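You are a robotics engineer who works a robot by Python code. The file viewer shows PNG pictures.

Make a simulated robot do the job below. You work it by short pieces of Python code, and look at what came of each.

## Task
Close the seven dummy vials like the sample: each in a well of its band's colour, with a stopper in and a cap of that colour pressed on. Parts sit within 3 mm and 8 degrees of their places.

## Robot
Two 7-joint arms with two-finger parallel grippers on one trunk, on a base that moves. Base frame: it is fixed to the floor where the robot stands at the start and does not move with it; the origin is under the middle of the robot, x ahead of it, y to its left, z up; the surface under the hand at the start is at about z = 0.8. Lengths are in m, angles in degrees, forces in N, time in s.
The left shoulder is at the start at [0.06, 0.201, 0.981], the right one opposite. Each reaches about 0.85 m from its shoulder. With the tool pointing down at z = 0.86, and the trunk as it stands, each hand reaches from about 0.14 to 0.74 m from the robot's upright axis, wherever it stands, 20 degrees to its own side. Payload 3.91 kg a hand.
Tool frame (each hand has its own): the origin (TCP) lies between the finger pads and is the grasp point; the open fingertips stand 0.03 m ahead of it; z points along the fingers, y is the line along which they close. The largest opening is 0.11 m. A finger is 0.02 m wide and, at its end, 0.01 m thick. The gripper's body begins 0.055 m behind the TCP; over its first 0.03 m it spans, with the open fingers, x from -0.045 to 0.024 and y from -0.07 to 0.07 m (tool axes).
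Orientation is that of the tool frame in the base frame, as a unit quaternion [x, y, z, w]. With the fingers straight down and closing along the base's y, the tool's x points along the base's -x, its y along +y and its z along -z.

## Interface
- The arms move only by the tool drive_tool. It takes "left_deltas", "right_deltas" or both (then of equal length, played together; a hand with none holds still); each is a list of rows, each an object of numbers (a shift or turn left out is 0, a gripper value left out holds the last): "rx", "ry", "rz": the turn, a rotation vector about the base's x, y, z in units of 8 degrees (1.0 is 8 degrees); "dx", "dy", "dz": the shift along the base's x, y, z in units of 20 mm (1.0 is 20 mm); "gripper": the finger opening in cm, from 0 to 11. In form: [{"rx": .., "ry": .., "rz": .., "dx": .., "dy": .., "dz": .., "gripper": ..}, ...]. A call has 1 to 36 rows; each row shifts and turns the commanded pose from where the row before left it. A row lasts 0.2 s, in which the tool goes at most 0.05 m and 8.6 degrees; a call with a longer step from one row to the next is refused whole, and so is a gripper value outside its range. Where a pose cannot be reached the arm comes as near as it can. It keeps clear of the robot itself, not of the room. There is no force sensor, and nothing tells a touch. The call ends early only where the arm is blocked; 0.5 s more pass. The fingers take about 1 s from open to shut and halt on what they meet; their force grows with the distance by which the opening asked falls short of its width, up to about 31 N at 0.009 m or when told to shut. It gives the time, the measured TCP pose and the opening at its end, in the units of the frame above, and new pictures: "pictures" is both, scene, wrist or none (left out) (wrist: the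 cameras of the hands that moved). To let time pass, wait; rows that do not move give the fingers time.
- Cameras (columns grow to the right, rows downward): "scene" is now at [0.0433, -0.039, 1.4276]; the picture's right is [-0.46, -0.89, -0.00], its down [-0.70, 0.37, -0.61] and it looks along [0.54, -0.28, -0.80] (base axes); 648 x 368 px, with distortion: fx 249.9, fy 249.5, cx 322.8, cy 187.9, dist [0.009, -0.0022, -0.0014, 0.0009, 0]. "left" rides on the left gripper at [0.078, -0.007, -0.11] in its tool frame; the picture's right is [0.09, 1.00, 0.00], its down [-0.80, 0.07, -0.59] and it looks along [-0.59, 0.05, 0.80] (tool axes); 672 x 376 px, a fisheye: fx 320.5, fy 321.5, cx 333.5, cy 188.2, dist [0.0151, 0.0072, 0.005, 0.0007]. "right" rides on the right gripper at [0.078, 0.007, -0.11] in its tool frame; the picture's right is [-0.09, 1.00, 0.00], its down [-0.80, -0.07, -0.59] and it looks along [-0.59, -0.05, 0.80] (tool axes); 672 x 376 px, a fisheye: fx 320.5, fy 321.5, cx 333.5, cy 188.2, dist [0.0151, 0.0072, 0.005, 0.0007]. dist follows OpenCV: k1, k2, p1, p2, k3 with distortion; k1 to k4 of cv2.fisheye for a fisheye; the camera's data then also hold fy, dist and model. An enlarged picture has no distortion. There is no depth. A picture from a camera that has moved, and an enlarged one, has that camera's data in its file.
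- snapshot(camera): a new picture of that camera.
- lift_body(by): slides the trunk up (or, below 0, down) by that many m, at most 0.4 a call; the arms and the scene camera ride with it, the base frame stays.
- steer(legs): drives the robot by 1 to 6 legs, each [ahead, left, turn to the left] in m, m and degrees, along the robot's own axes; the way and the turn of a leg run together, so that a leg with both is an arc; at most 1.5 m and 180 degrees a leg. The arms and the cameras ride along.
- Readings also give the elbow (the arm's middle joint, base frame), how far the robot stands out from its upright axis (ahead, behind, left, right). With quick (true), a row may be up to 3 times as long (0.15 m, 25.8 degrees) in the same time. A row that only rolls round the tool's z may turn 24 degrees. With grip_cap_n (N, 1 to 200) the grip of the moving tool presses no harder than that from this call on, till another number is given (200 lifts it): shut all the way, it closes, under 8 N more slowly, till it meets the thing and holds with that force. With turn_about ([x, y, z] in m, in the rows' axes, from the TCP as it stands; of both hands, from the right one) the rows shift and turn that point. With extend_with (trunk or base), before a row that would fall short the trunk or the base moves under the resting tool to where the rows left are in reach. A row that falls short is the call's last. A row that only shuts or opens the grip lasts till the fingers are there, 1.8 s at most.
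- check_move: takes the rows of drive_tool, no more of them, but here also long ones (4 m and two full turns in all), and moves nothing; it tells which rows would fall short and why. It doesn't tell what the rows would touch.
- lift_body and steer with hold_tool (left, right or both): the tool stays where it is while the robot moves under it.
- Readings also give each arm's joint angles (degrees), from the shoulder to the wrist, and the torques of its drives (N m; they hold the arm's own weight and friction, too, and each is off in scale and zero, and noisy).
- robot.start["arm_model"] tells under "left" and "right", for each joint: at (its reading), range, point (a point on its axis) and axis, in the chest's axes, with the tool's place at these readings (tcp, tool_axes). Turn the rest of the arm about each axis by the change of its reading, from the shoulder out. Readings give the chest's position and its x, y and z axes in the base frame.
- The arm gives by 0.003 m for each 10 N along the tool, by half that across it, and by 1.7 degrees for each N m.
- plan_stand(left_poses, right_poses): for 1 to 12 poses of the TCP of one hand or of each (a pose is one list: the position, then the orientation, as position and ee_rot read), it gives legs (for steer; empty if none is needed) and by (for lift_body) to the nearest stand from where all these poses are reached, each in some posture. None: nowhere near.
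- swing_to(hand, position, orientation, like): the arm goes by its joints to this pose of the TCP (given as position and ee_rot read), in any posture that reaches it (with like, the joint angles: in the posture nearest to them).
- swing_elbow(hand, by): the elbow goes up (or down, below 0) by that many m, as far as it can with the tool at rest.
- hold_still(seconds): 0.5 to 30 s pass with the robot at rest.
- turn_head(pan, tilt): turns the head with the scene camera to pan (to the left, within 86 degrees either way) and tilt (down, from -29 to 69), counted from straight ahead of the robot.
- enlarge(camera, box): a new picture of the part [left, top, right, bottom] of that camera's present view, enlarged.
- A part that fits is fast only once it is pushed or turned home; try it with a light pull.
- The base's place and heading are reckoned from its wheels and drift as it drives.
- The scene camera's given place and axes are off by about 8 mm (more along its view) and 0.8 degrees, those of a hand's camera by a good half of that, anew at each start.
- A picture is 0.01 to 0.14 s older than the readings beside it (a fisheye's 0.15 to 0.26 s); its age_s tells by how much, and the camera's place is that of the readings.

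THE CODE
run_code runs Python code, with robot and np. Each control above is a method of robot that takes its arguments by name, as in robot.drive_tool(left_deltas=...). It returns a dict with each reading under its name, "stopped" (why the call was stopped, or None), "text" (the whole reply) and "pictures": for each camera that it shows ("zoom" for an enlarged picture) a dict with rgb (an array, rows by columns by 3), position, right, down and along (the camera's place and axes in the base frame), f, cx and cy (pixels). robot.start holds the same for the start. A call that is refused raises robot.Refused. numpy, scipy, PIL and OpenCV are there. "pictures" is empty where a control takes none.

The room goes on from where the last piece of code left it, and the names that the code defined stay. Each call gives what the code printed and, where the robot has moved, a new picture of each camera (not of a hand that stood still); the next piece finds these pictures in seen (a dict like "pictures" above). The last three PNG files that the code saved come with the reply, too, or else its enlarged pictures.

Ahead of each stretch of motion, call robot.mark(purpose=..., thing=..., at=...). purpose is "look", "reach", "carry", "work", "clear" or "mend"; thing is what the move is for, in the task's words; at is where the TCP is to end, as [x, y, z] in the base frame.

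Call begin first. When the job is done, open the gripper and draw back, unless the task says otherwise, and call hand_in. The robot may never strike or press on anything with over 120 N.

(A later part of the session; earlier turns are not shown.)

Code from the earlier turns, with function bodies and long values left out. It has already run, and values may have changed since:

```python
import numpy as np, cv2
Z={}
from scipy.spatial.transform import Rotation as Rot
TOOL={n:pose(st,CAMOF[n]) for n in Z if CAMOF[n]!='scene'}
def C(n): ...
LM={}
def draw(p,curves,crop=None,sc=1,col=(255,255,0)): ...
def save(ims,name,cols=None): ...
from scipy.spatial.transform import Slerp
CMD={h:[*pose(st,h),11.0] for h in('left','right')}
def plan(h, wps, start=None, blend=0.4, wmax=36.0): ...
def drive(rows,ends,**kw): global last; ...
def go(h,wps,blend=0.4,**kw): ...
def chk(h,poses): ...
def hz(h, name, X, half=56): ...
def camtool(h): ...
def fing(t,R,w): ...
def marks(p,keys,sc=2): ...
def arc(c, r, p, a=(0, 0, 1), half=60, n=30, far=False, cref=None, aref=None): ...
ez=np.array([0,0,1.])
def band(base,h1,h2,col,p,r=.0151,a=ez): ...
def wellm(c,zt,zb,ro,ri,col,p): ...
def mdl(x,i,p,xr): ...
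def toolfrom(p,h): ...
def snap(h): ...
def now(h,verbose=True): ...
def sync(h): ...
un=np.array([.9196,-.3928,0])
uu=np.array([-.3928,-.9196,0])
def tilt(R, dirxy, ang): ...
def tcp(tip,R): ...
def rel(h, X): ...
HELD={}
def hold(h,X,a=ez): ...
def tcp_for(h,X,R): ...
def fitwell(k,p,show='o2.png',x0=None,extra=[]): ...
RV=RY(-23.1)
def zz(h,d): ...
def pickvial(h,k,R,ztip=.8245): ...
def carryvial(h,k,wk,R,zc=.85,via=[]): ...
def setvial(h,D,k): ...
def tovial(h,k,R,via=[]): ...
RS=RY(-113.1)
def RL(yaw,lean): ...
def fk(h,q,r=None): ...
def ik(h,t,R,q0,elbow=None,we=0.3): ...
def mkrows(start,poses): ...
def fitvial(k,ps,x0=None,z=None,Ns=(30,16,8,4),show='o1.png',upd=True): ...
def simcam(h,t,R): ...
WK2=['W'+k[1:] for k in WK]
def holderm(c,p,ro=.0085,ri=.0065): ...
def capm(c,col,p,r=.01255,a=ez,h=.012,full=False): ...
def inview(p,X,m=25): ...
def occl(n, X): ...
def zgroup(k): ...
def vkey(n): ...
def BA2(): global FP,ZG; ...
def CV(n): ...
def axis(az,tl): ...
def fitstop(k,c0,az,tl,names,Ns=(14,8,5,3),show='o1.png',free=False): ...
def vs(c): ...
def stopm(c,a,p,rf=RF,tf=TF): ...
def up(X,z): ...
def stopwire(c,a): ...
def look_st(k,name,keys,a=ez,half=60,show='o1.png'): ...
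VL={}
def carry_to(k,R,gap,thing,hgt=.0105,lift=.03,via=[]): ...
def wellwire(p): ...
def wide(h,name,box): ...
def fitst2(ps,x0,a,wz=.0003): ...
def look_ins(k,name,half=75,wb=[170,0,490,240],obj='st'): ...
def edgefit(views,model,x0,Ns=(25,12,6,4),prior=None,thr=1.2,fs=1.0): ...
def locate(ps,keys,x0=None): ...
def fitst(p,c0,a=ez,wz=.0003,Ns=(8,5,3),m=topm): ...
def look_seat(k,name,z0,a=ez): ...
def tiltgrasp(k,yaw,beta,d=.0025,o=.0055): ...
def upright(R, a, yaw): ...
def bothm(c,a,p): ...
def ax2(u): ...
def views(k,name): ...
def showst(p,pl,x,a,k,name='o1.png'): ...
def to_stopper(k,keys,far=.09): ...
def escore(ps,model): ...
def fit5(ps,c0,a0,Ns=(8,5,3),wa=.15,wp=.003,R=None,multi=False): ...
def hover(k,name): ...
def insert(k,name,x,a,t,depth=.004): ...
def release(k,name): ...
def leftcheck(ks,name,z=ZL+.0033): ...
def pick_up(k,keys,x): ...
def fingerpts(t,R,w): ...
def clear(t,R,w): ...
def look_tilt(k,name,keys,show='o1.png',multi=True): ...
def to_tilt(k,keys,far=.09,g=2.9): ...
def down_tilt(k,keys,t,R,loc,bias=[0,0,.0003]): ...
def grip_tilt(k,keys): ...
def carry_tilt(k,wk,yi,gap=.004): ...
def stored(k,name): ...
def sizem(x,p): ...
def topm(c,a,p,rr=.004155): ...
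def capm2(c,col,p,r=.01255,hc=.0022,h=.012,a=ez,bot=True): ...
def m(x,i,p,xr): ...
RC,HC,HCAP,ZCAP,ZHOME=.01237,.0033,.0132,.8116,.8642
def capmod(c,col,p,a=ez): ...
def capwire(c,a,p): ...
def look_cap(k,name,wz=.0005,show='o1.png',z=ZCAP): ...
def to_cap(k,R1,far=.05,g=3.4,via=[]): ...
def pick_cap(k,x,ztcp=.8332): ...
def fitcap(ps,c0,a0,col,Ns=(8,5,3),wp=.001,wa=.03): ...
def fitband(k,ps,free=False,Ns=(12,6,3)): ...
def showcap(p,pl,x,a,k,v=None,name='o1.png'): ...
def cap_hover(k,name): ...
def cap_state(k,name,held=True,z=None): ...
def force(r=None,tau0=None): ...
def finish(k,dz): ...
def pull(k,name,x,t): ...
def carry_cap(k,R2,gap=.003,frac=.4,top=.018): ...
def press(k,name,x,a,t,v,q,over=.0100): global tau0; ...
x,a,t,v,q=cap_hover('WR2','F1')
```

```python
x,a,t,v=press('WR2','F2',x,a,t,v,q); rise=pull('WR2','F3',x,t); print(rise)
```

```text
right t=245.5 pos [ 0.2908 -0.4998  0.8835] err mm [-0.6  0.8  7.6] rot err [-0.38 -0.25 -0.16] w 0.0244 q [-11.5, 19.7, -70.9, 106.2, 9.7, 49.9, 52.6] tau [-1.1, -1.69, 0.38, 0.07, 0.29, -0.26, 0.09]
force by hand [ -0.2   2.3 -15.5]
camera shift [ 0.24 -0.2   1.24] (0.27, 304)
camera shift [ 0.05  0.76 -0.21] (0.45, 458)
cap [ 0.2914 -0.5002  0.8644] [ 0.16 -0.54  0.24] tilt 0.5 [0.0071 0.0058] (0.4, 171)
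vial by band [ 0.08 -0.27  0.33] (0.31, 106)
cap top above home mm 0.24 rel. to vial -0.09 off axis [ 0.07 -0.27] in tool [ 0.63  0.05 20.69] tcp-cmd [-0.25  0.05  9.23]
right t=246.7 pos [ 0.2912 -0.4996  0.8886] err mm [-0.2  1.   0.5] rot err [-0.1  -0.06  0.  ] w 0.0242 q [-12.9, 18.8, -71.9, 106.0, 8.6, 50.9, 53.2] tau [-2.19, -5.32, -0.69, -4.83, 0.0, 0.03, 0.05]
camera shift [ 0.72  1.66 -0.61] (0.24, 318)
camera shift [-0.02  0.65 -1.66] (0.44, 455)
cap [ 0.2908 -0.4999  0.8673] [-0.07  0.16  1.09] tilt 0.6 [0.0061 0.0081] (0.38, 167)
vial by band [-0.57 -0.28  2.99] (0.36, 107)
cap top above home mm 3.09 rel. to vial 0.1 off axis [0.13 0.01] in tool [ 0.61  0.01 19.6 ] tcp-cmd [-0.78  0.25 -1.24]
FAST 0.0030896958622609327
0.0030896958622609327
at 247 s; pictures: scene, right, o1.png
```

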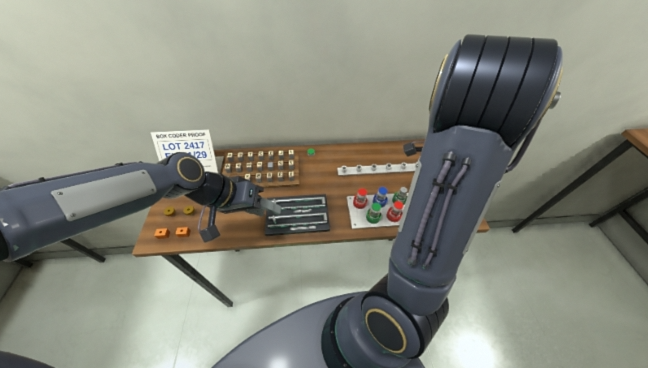

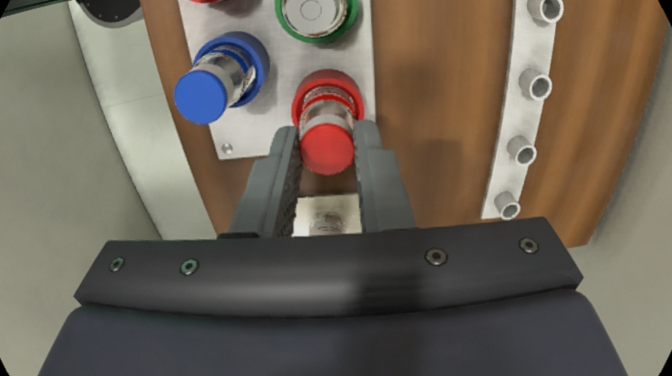

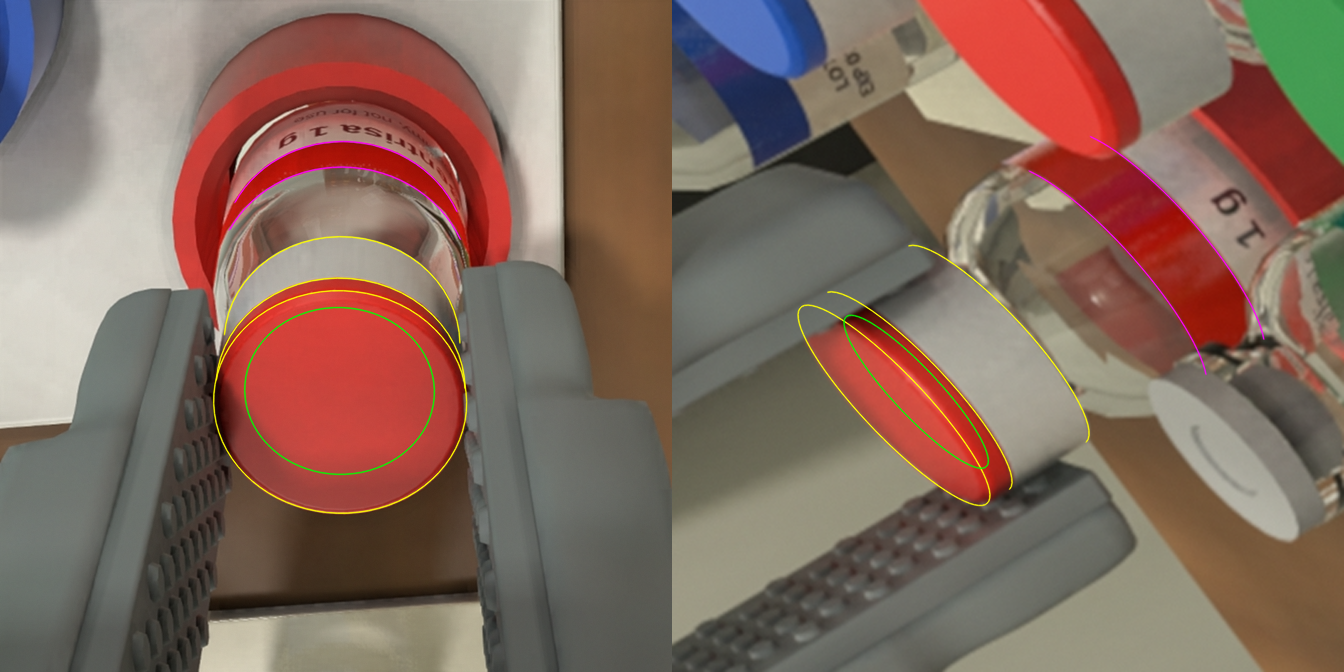

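```python
finish('WR2',rise+.0006)
OFF=np.array([-.0005,-.0004,.0003])
c0=CMD['right'][0].copy(); e=up(LM['cG2'],ZCAP+.044)-OFF
dd=e-c0;dd[2]=0;L=np.linalg.norm(dd);dd/=L
sl=Slerp([0,1],Rot.from_matrix([RS,RV]))
pv=up(c0+dd*.29,.897)
print(L,pv@np.r_[un[:2],0],e@np.r_[un[:2],0])
r=chk('right',[(up(c0,.911),RS),(up(c0+dd*.12,.915),sl(.12/L*1.1).as_matrix()),(pv,RV),(e+[0,0,.024],RV),(e,RV),(up(e,.8343),RV)])
p=hz('scene','sG2',up(LM['cG2'],.806),54)
cc=up(LM['cG2'],ZCAP)
ln=lambda a,b:np.linspace(a,b,20)
U=np.r_[uu[:2],0];N=np.r_[un[:2],0]
save(draw(p,capwire(cc,ez,p)),'o2.png')
```

```text
right t=248.2 pos [ 0.2922 -0.4998  0.8862] err mm [0.8 0.8 1.8] rot err [-0.19 -0.13 -0.06] w 0.0344 q [-12.0, 19.4, -71.2, 106.2, 9.3, 50.4, 52.9] tau [-2.22, -5.75, -0.88, -4.67, 0.03, -0.04, 0.04]
0.38952533421917945 0.633125265530701 0.6909717673788364
every row is in reach
at 248 s; pictures: scene, right, o2.png
```

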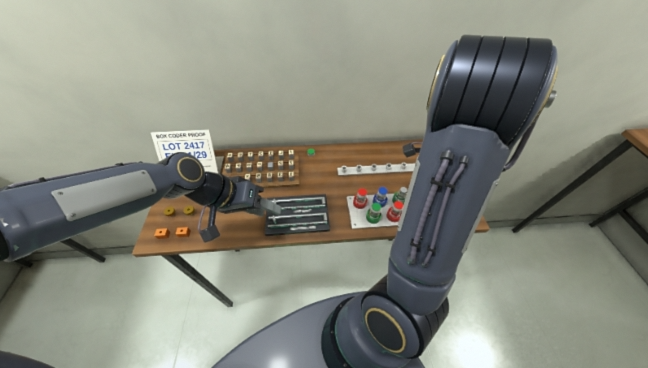

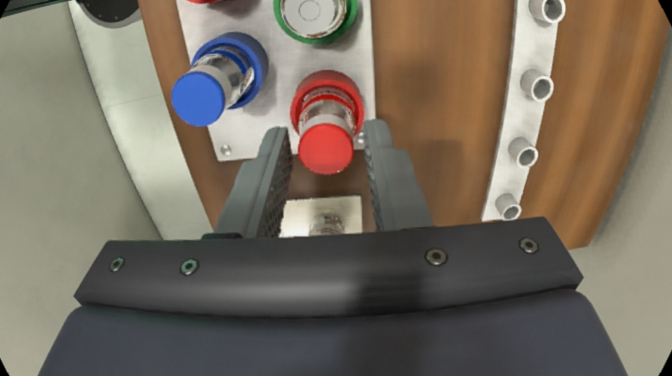

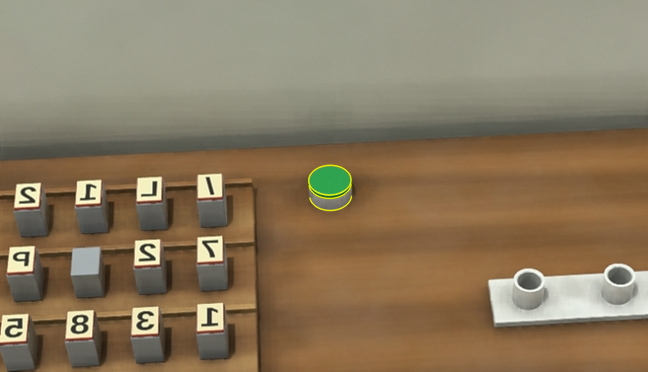

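```python
x,t,R,loc=to_cap('cG2',RV,far=.12,via=[(pv,RV,3.4,.19)])
```

```text
right t=252.8 pos [ 0.6232 -0.2962  0.855 ] err mm [-0.9  1.9 -0.3] rot err [-0.02 -0.11 -0.22] w 0.0344 q [-8.6, 55.9, -33.9, 56.0, 8.5, 69.0, 9.6] tau [-5.99, -17.11, -0.68, -5.7, 0.07, -0.09, 0.05]
cG2 [ 0.6235 -0.2991  0.8109] [-0.1 -0.7 -0.7] (0.36, 90) in tool [-0.0921 -1.2308 43.8118]
at 253 s; pictures: scene, right, o1.png
```

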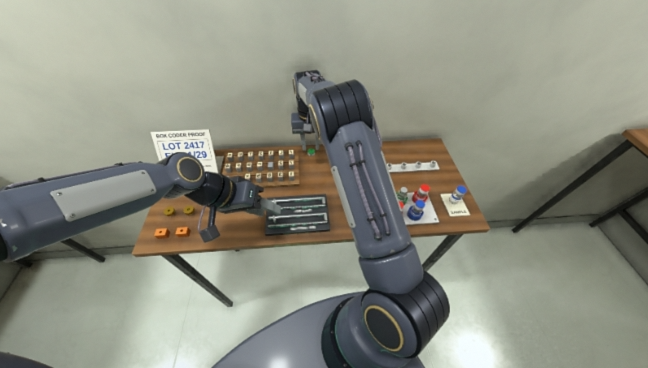

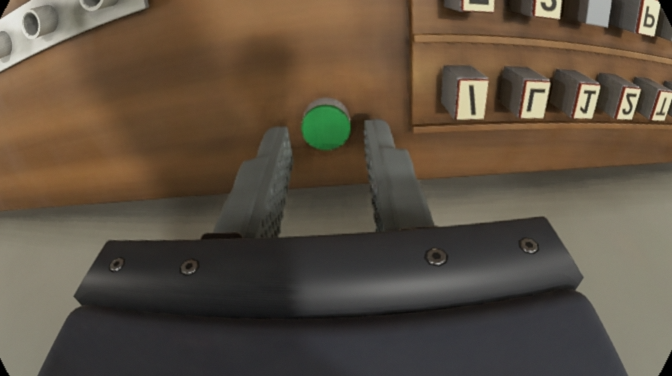

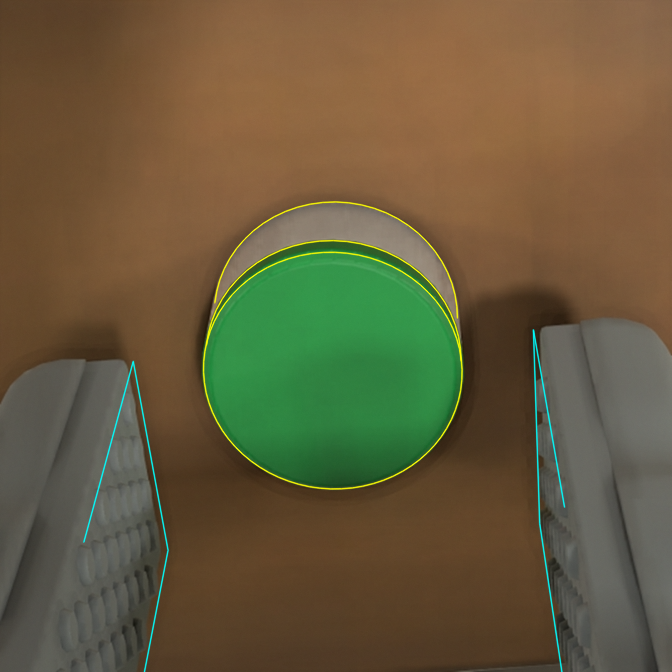

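```python
pick_cap('cG2',x-RV[:,0]*.0002,ztcp=.8343); print(HELD['right'])
```

```text
right t=254.1 pos [ 0.6231 -0.2982  0.8354] err mm [-0.9  1.3  1.1] rot err [-0.02 -0.11 -0.22] w 0.0344 q [-7.7, 57.3, -33.4, 56.9, 8.7, 66.5, 9.3] tau [-6.05, -18.13, -0.63, -5.63, 0.04, -0.08, 0.01]
right t=254.8 pos [ 0.6232 -0.298   0.8354] err mm [-0.8  1.5  1.1] rot err [-0.02 -0.11 -0.22] w 0.0241 q [-7.7, 57.4, -33.4, 56.8, 8.7, 66.6, 9.3] tau [-6.17, -17.52, -0.69, -5.8, 0.04, -0.02, 0.05]
cG2 [ 0.6229 -0.2999  0.812 ] [-0.6 -1.5  0.4] (0.34, 90) in tool [ 0.393   0.0404 22.3991]
(array([0.0004, 0.    , 0.0224]), array([-0.0018, -0.003 , -1.    ]))
at 255 s; pictures: scene, right, og.png
```

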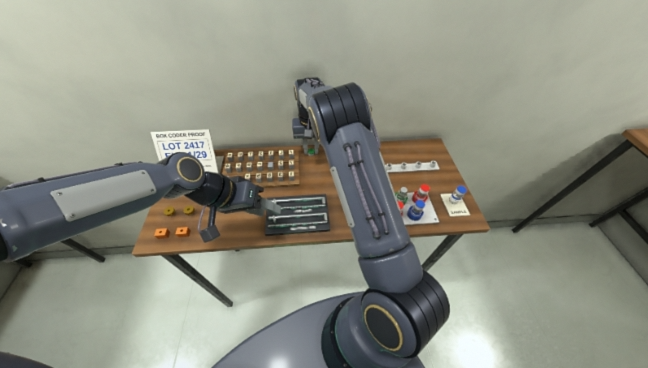

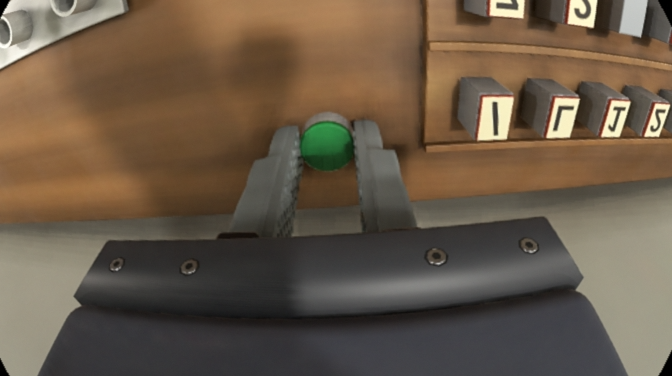

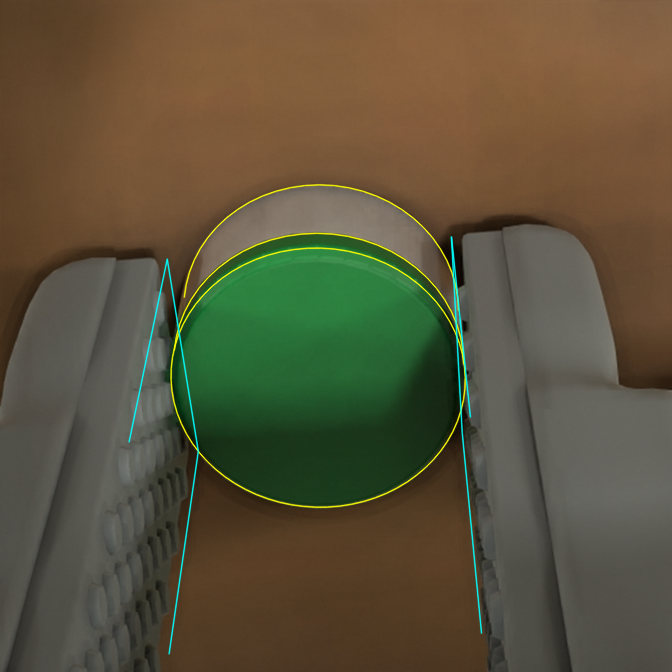

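```python
OFF=np.array([-.0006,.0002,.0017]); carry_cap('WG1',RS,frac=.45)
x,a,t,v,q=cap_hover('WG1','G1')
```

```text
right t=258.7 pos [ 0.3127 -0.4434  0.8985] err mm [-1.6  1.   0.6] rot err [ 0.06 -0.1  -0.06] w 0.024 q [-29.6, 16.8, -77.1, 110.9, 3.1, 50.6, 66.5] tau [-2.49, -3.3, -0.59, -4.57, -0.05, -0.1, 0.05]
camera shift [-0.06  0.61  3.13] (0.32, 452)
camera shift [-0.05  0.69 -1.53] (0.46, 469)
cap [ 0.313  -0.4431  0.878 ] [0.02 0.13 0.18] tilt 0.2 [0.0005 0.004 ] (0.19, 165)
vial by band [-0.14 -0.19  0.23] (1.1, 88)
cap bottom - stopper top [-0.9083  0.7035  3.809 ] seat-VL [0.1439 0.0315] in tool [ 0.5191  0.0071 22.2186] tcp-cmd [-1.4897  0.8407  2.329 ]
at 259 s; pictures: scene, right, o1.png
```

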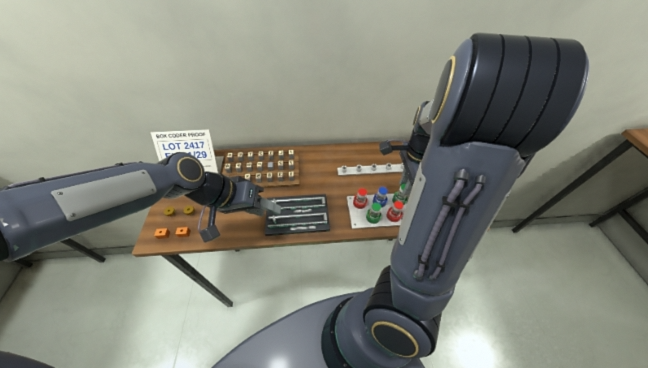

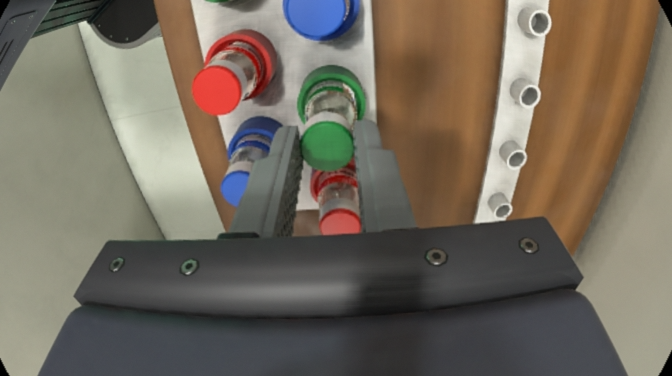

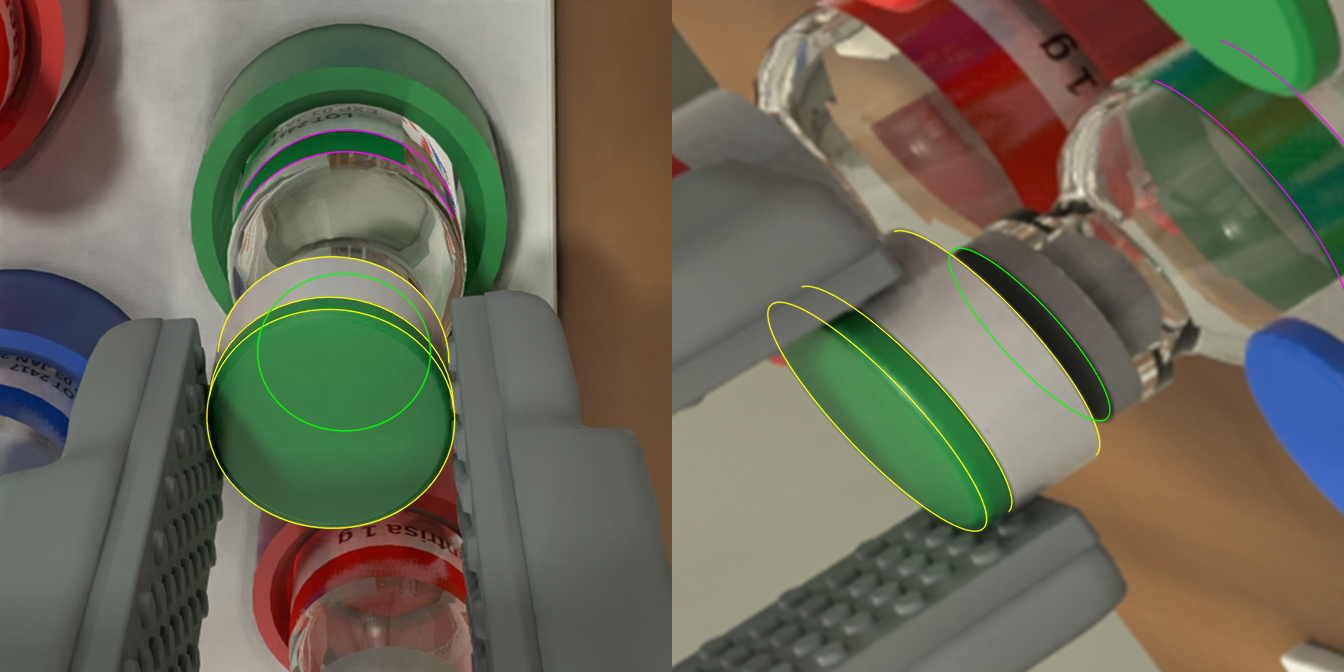

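```python
x,a,t,v=press('WG1','G2',x,a,t,v,q); rise=pull('WG1','G3',x,t); print(rise)
```

```text
right t=260.8 pos [ 0.3141 -0.4429  0.8843] err mm [-0.7  1.7  7.9] rot err [-0.13 -0.22  0.26] w 0.0241 q [-24.6, 18.9, -73.4, 111.5, 5.8, 48.1, 64.0] tau [-0.47, -0.98, -0.08, -0.36, 0.14, -0.31, 0.09]
force by hand [  1.1  -1.2 -21.1]
camera shift [-0.23  0.65  0.65] (0.33, 455)
camera shift [-0.91  0.21 -0.5 ] (0.44, 479)
cap [ 0.3144 -0.444   0.8643] [ 0.44 -0.09  0.13] tilt 0.6 [0.0084 0.005 ] (0.28, 163)
vial by band [ 0.2  -0.19  0.38] (0.4, 88)
cap top above home mm 0.13 rel. to vial -0.24 off axis [0.24 0.1 ] in tool [ 0.48  0.09 20.11] tcp-cmd [-0.76  0.24  8.02]
right t=262.0 pos [ 0.314  -0.444   0.8883] err mm [-0.8  0.6  0.9] rot err [-0.13 -0.22  0.  ] w 0.024 q [-26.4, 18.1, -74.8, 111.4, 4.8, 48.9, 65.1] tau [-2.22, -3.74, -0.39, -4.96, 0.01, 0.04, 0.02]
camera shift [ 0.4   0.32 -2.59] (0.35, 452)
camera shift [-0.27  1.26 -0.67] (0.43, 464)
cap [ 0.3143 -0.4434  0.8655] [-0.2  -0.21 -0.24] tilt 0.5 [0.0059 0.0072] (0.56, 166)
vial by band [0.21 0.67 1.18] (0.39, 88)
cap top above home mm 1.29 rel. to vial 0.12 off axis [ 0.21 -0.17] in tool [ 0.15  0.03 20.35] tcp-cmd [-0.57  1.04 -1.6 ]
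UNSURE 0.0012937878229694055
Traceback (most recent call last):
  File "code125", line 1, in <module>
    x,a,t,v=press('WG1','G2',x,a,t,v,q); rise=pull('WG1','G3',x,t); print(rise)
                                              ~~~~^^^^^^^^^^^^^^^^
  File "code103", line 18, in pull
    assert abs(rel_)<.7 and rise>.0015
           ^^^^^^^^^^^^^^^^^^^^^^^^^^^
AssertionError
at 262 s; pictures: scene, right, o1.png
```

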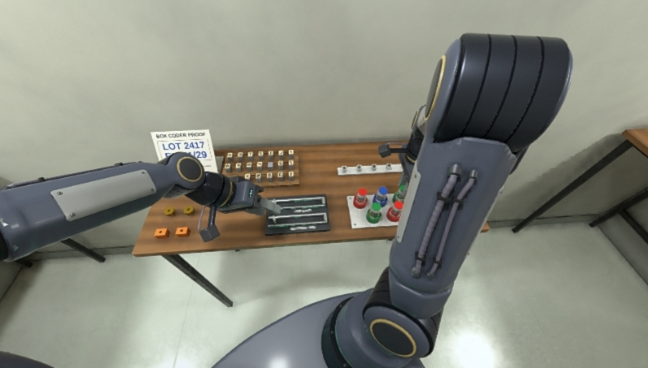

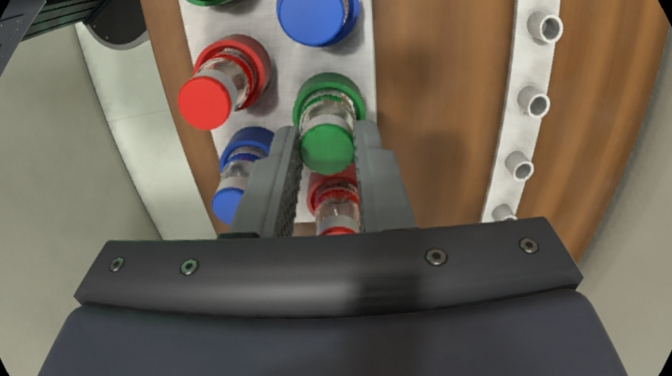

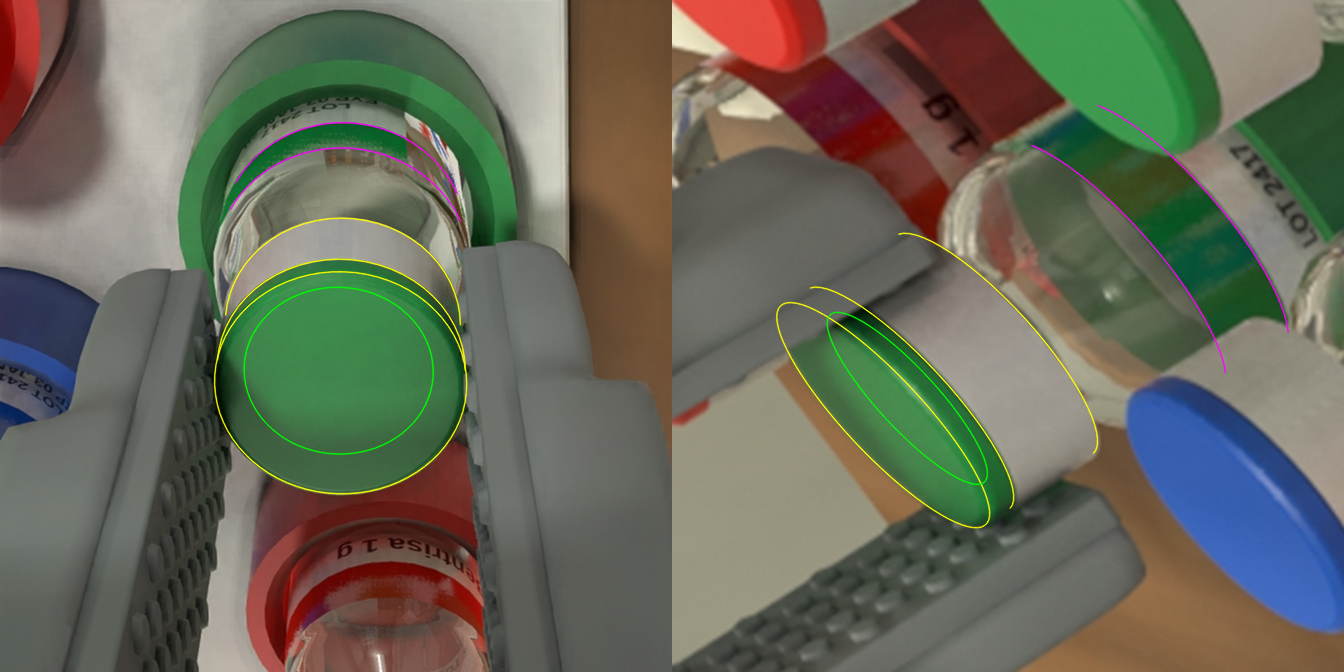

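```python
rows,e=plan('right',[(CMD['right'][0]+[0,0,.002],None,None,.015)]);drive({'right':rows},{'right':e})
x,a,t,v=cap_state('WG1','G4');rel_=(x[2]-v[2])*1000-59.3;rise=x[2]-ZHOME;print(rel_,rise)
```

```text
right t=262.9 pos [ 0.3139 -0.4436  0.8897] err mm [-0.9  1.   0.3] rot err [-0.19 -0.13  0.1 ] w 0.024 q [-27.1, 17.8, -75.2, 111.3, 4.4, 49.3, 65.4] tau [-2.29, -3.65, -0.5, -5.13, -0.03, 0.03, 0.09]
camera shift [ 0.68  0.86 -1.54] (0.28, 463)
camera shift [-0.56  1.17 -0.46] (0.4, 449)
cap [ 0.314  -0.4437  0.8694] [-0.09  0.01  0.3 ] tilt 0.4 [0.0075 0.0024] (0.28, 164)
vial by band [-0.15  0.3   5.2 ] (0.38, 96)
cap top above home mm 5.24 rel. to vial 0.04 off axis [ 0.23 -0.13] in tool [ 0.4   0.04 19.8 ] tcp-cmd [-1.01  0.5  -0.19]
0.04491453404100554 0.005242785646597414
at 263 s; pictures: scene, o1.png
```

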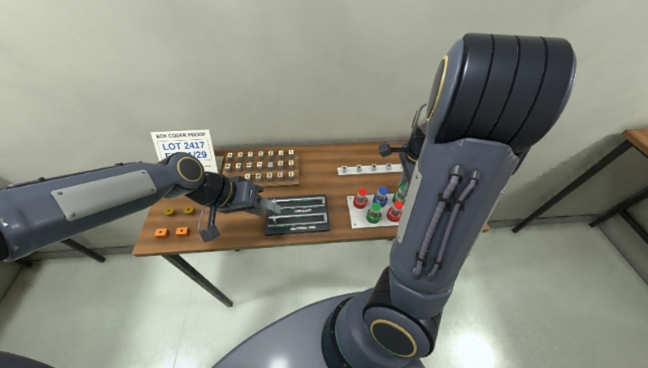

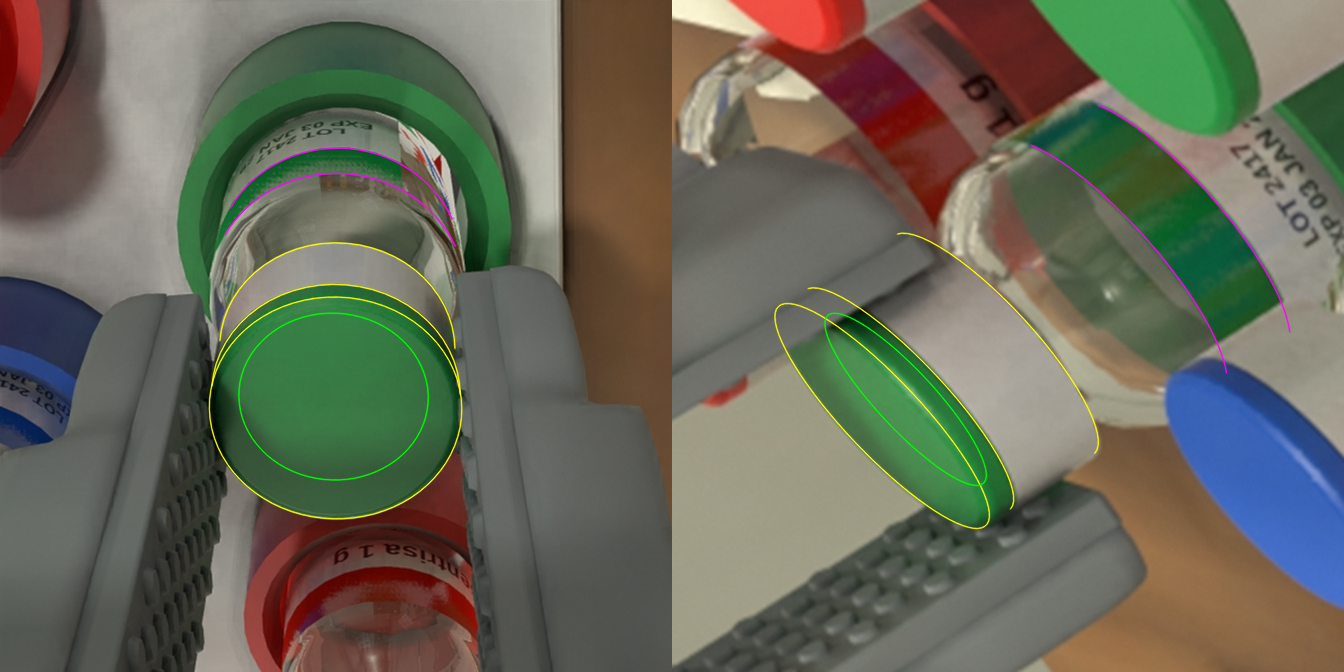

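```python
finish('WG1',rise+.0006)
c0=CMD['right'][0].copy(); U=np.r_[uu[:2],0]
e=up(c0-U*.06,.99)
robot.mark(purpose='clear',thing='green cap',at=e.tolist())
go('right',[(c0+[0,0,.035],None,None,.09),(e,None,6.0,.16)])
```

```text
right t=264.6 pos [ 0.3143 -0.4431  0.8844] err mm [-0.5  1.5  0.8] rot err [-0.19 -0.13  0.1 ] w 0.0341 q [-25.5, 18.5, -74.0, 111.7, 5.3, 48.3, 64.6] tau [-2.08, -3.78, -0.42, -4.85, 0.04, -0.02, 0.03]
right t=266.5 pos [ 0.3383 -0.3881  0.9928] err mm [-0.1  1.3  2.8] rot err [-0.19 -0.13  0.  ] w 0.06 q [-68.7, 16.9, -103.5, 104.8, -0.1, 67.6, 79.4] tau [-1.32, 1.57, 0.22, -6.29, 0.01, 0.06, 0.01]
at 266 s; pictures: scene, right
```

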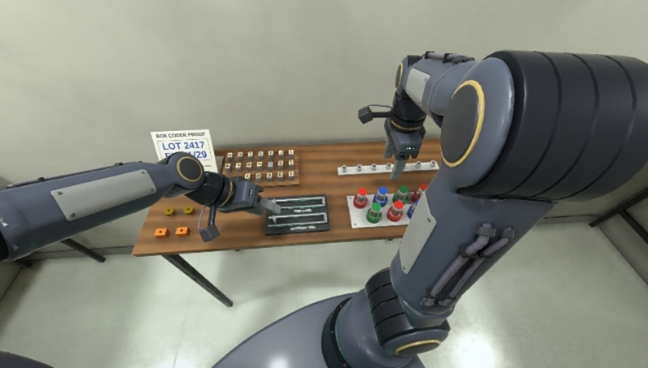

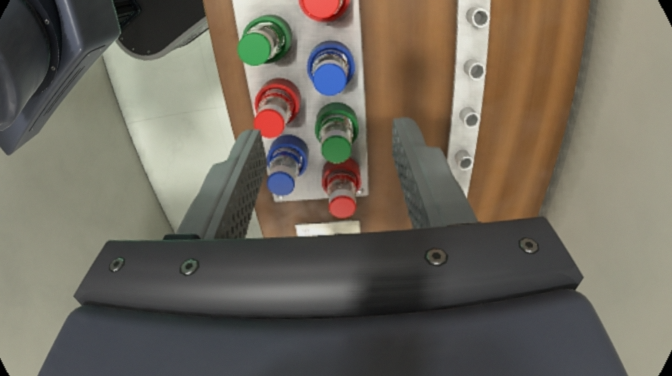

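```python
prw=wide('right','finRw',[200,0,420,230]); plw=wide('left','finLw',[115,30,245,140])
_,shR=locate([prw],WK2); _,shL=locate([plw],WK2)
for k in ['WR1','WB1','WG1','WR2','WG2','WR3','WB2']:
    p=hz('right','fin'+k,up(VL[k],.85),40);pl=hz('left','finL'+k,up(VL[k],.85),34)
    p=dict(p,position=p['position']+shR,ns=1);pl=dict(pl,position=pl['position']+shL,ns=1)
    print(k); x,a=fitcap([p,pl],up(VL[k],ZHOME),ez,k[1],Ns=(16,8,4,3),wp=.002)
    print('   off well mm',((x-LM[k])[:2]*1000).round(1),'height vs home',round((x[2]-ZHOME)*1000,1))
from PIL import Image
Image.fromarray(robot.enlarge(camera='right',box=[200,0,420,240])['pictures']['zoom']['rgb']).save('f1.png')
Image.fromarray(robot.enlarge(camera='left',box=[90,10,290,160])['pictures']['zoom']['rgb']).save('f2.png')
Image.fromarray(robot.enlarge(camera='scene',box=[125,110,445,270])['pictures']['zoom']['rgb']).save('f3.png')
```

```text
camera shift [-0.32 -1.01 -0.39] (0.18, 458)
camera shift [-0.63  1.26 -0.4 ] (0.34, 402)
WR1
cap [ 0.36   -0.3343  0.8645] [-0.12 -0.48  0.3 ] tilt 0.7 [-0.0025  0.0115] (0.51, 119)
   off well mm [-0.8 -0.6] height vs home 0.3
WB1
cap [ 0.3373 -0.3881  0.8647] [-0.2   0.26  0.51] tilt 0.5 [-0.0044  0.0068] (0.5, 174)
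   off well mm [0.  0.8] height vs home 0.5
WG1
cap [ 0.3139 -0.4433  0.8647] [-0.04  0.57  0.49] tilt 0.6 [0.0001 0.0103] (0.41, 180)
   off well mm [-0.   0.8] height vs home 0.5
WR2
cap [ 0.2904 -0.5002  0.8647] [-0.84 -0.6   0.49] tilt 0.7 [0.0057 0.01  ] (0.35, 180)
   off well mm [-0.1 -0.8] height vs home 0.5
WG2
cap [ 0.3008 -0.3402  0.8647] [ 0.35 -0.17  0.46] tilt 0.6 [-0.0067  0.0081] (0.52, 180)
   off well mm [-0.3  0.8] height vs home 0.5
WR3
cap [ 0.2777 -0.397   0.8646] [-0.91 -0.5   0.42] tilt 0.4 [0.0023 0.0075] (0.43, 172)
   off well mm [-0.  -0.9] height vs home 0.4
WB2
cap [ 0.2537 -0.451   0.8646] [-0.29  0.28  0.42] tilt 0.5 [0.0063 0.0055] (0.41, 162)
   off well mm [-0.5  0.6] height vs home 0.4
at 266 s; pictures: f1.png, f2.png, f3.png
```

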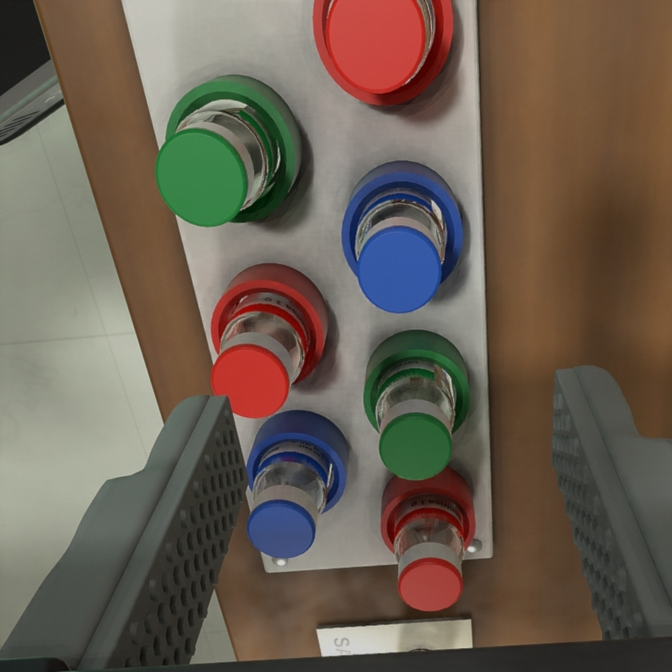

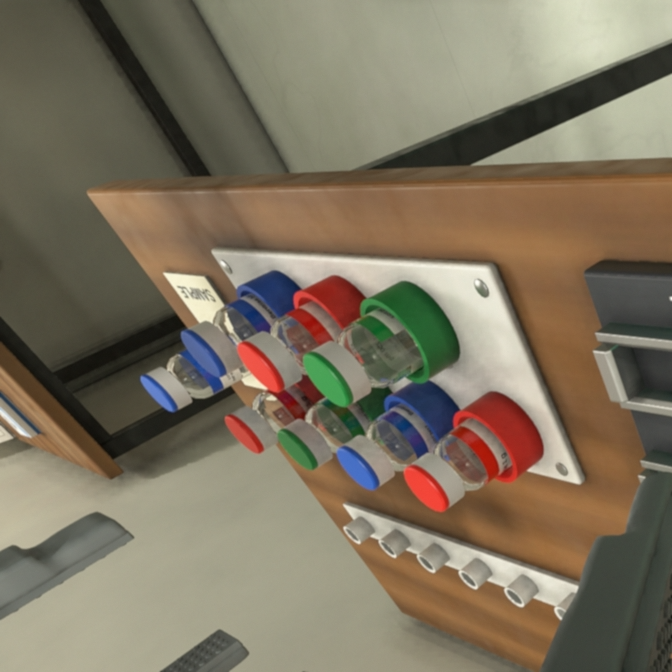

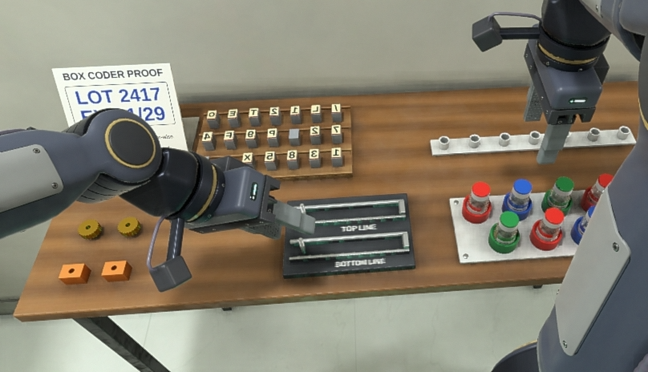

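Request:
hand_in()

```text
Handed in.
```

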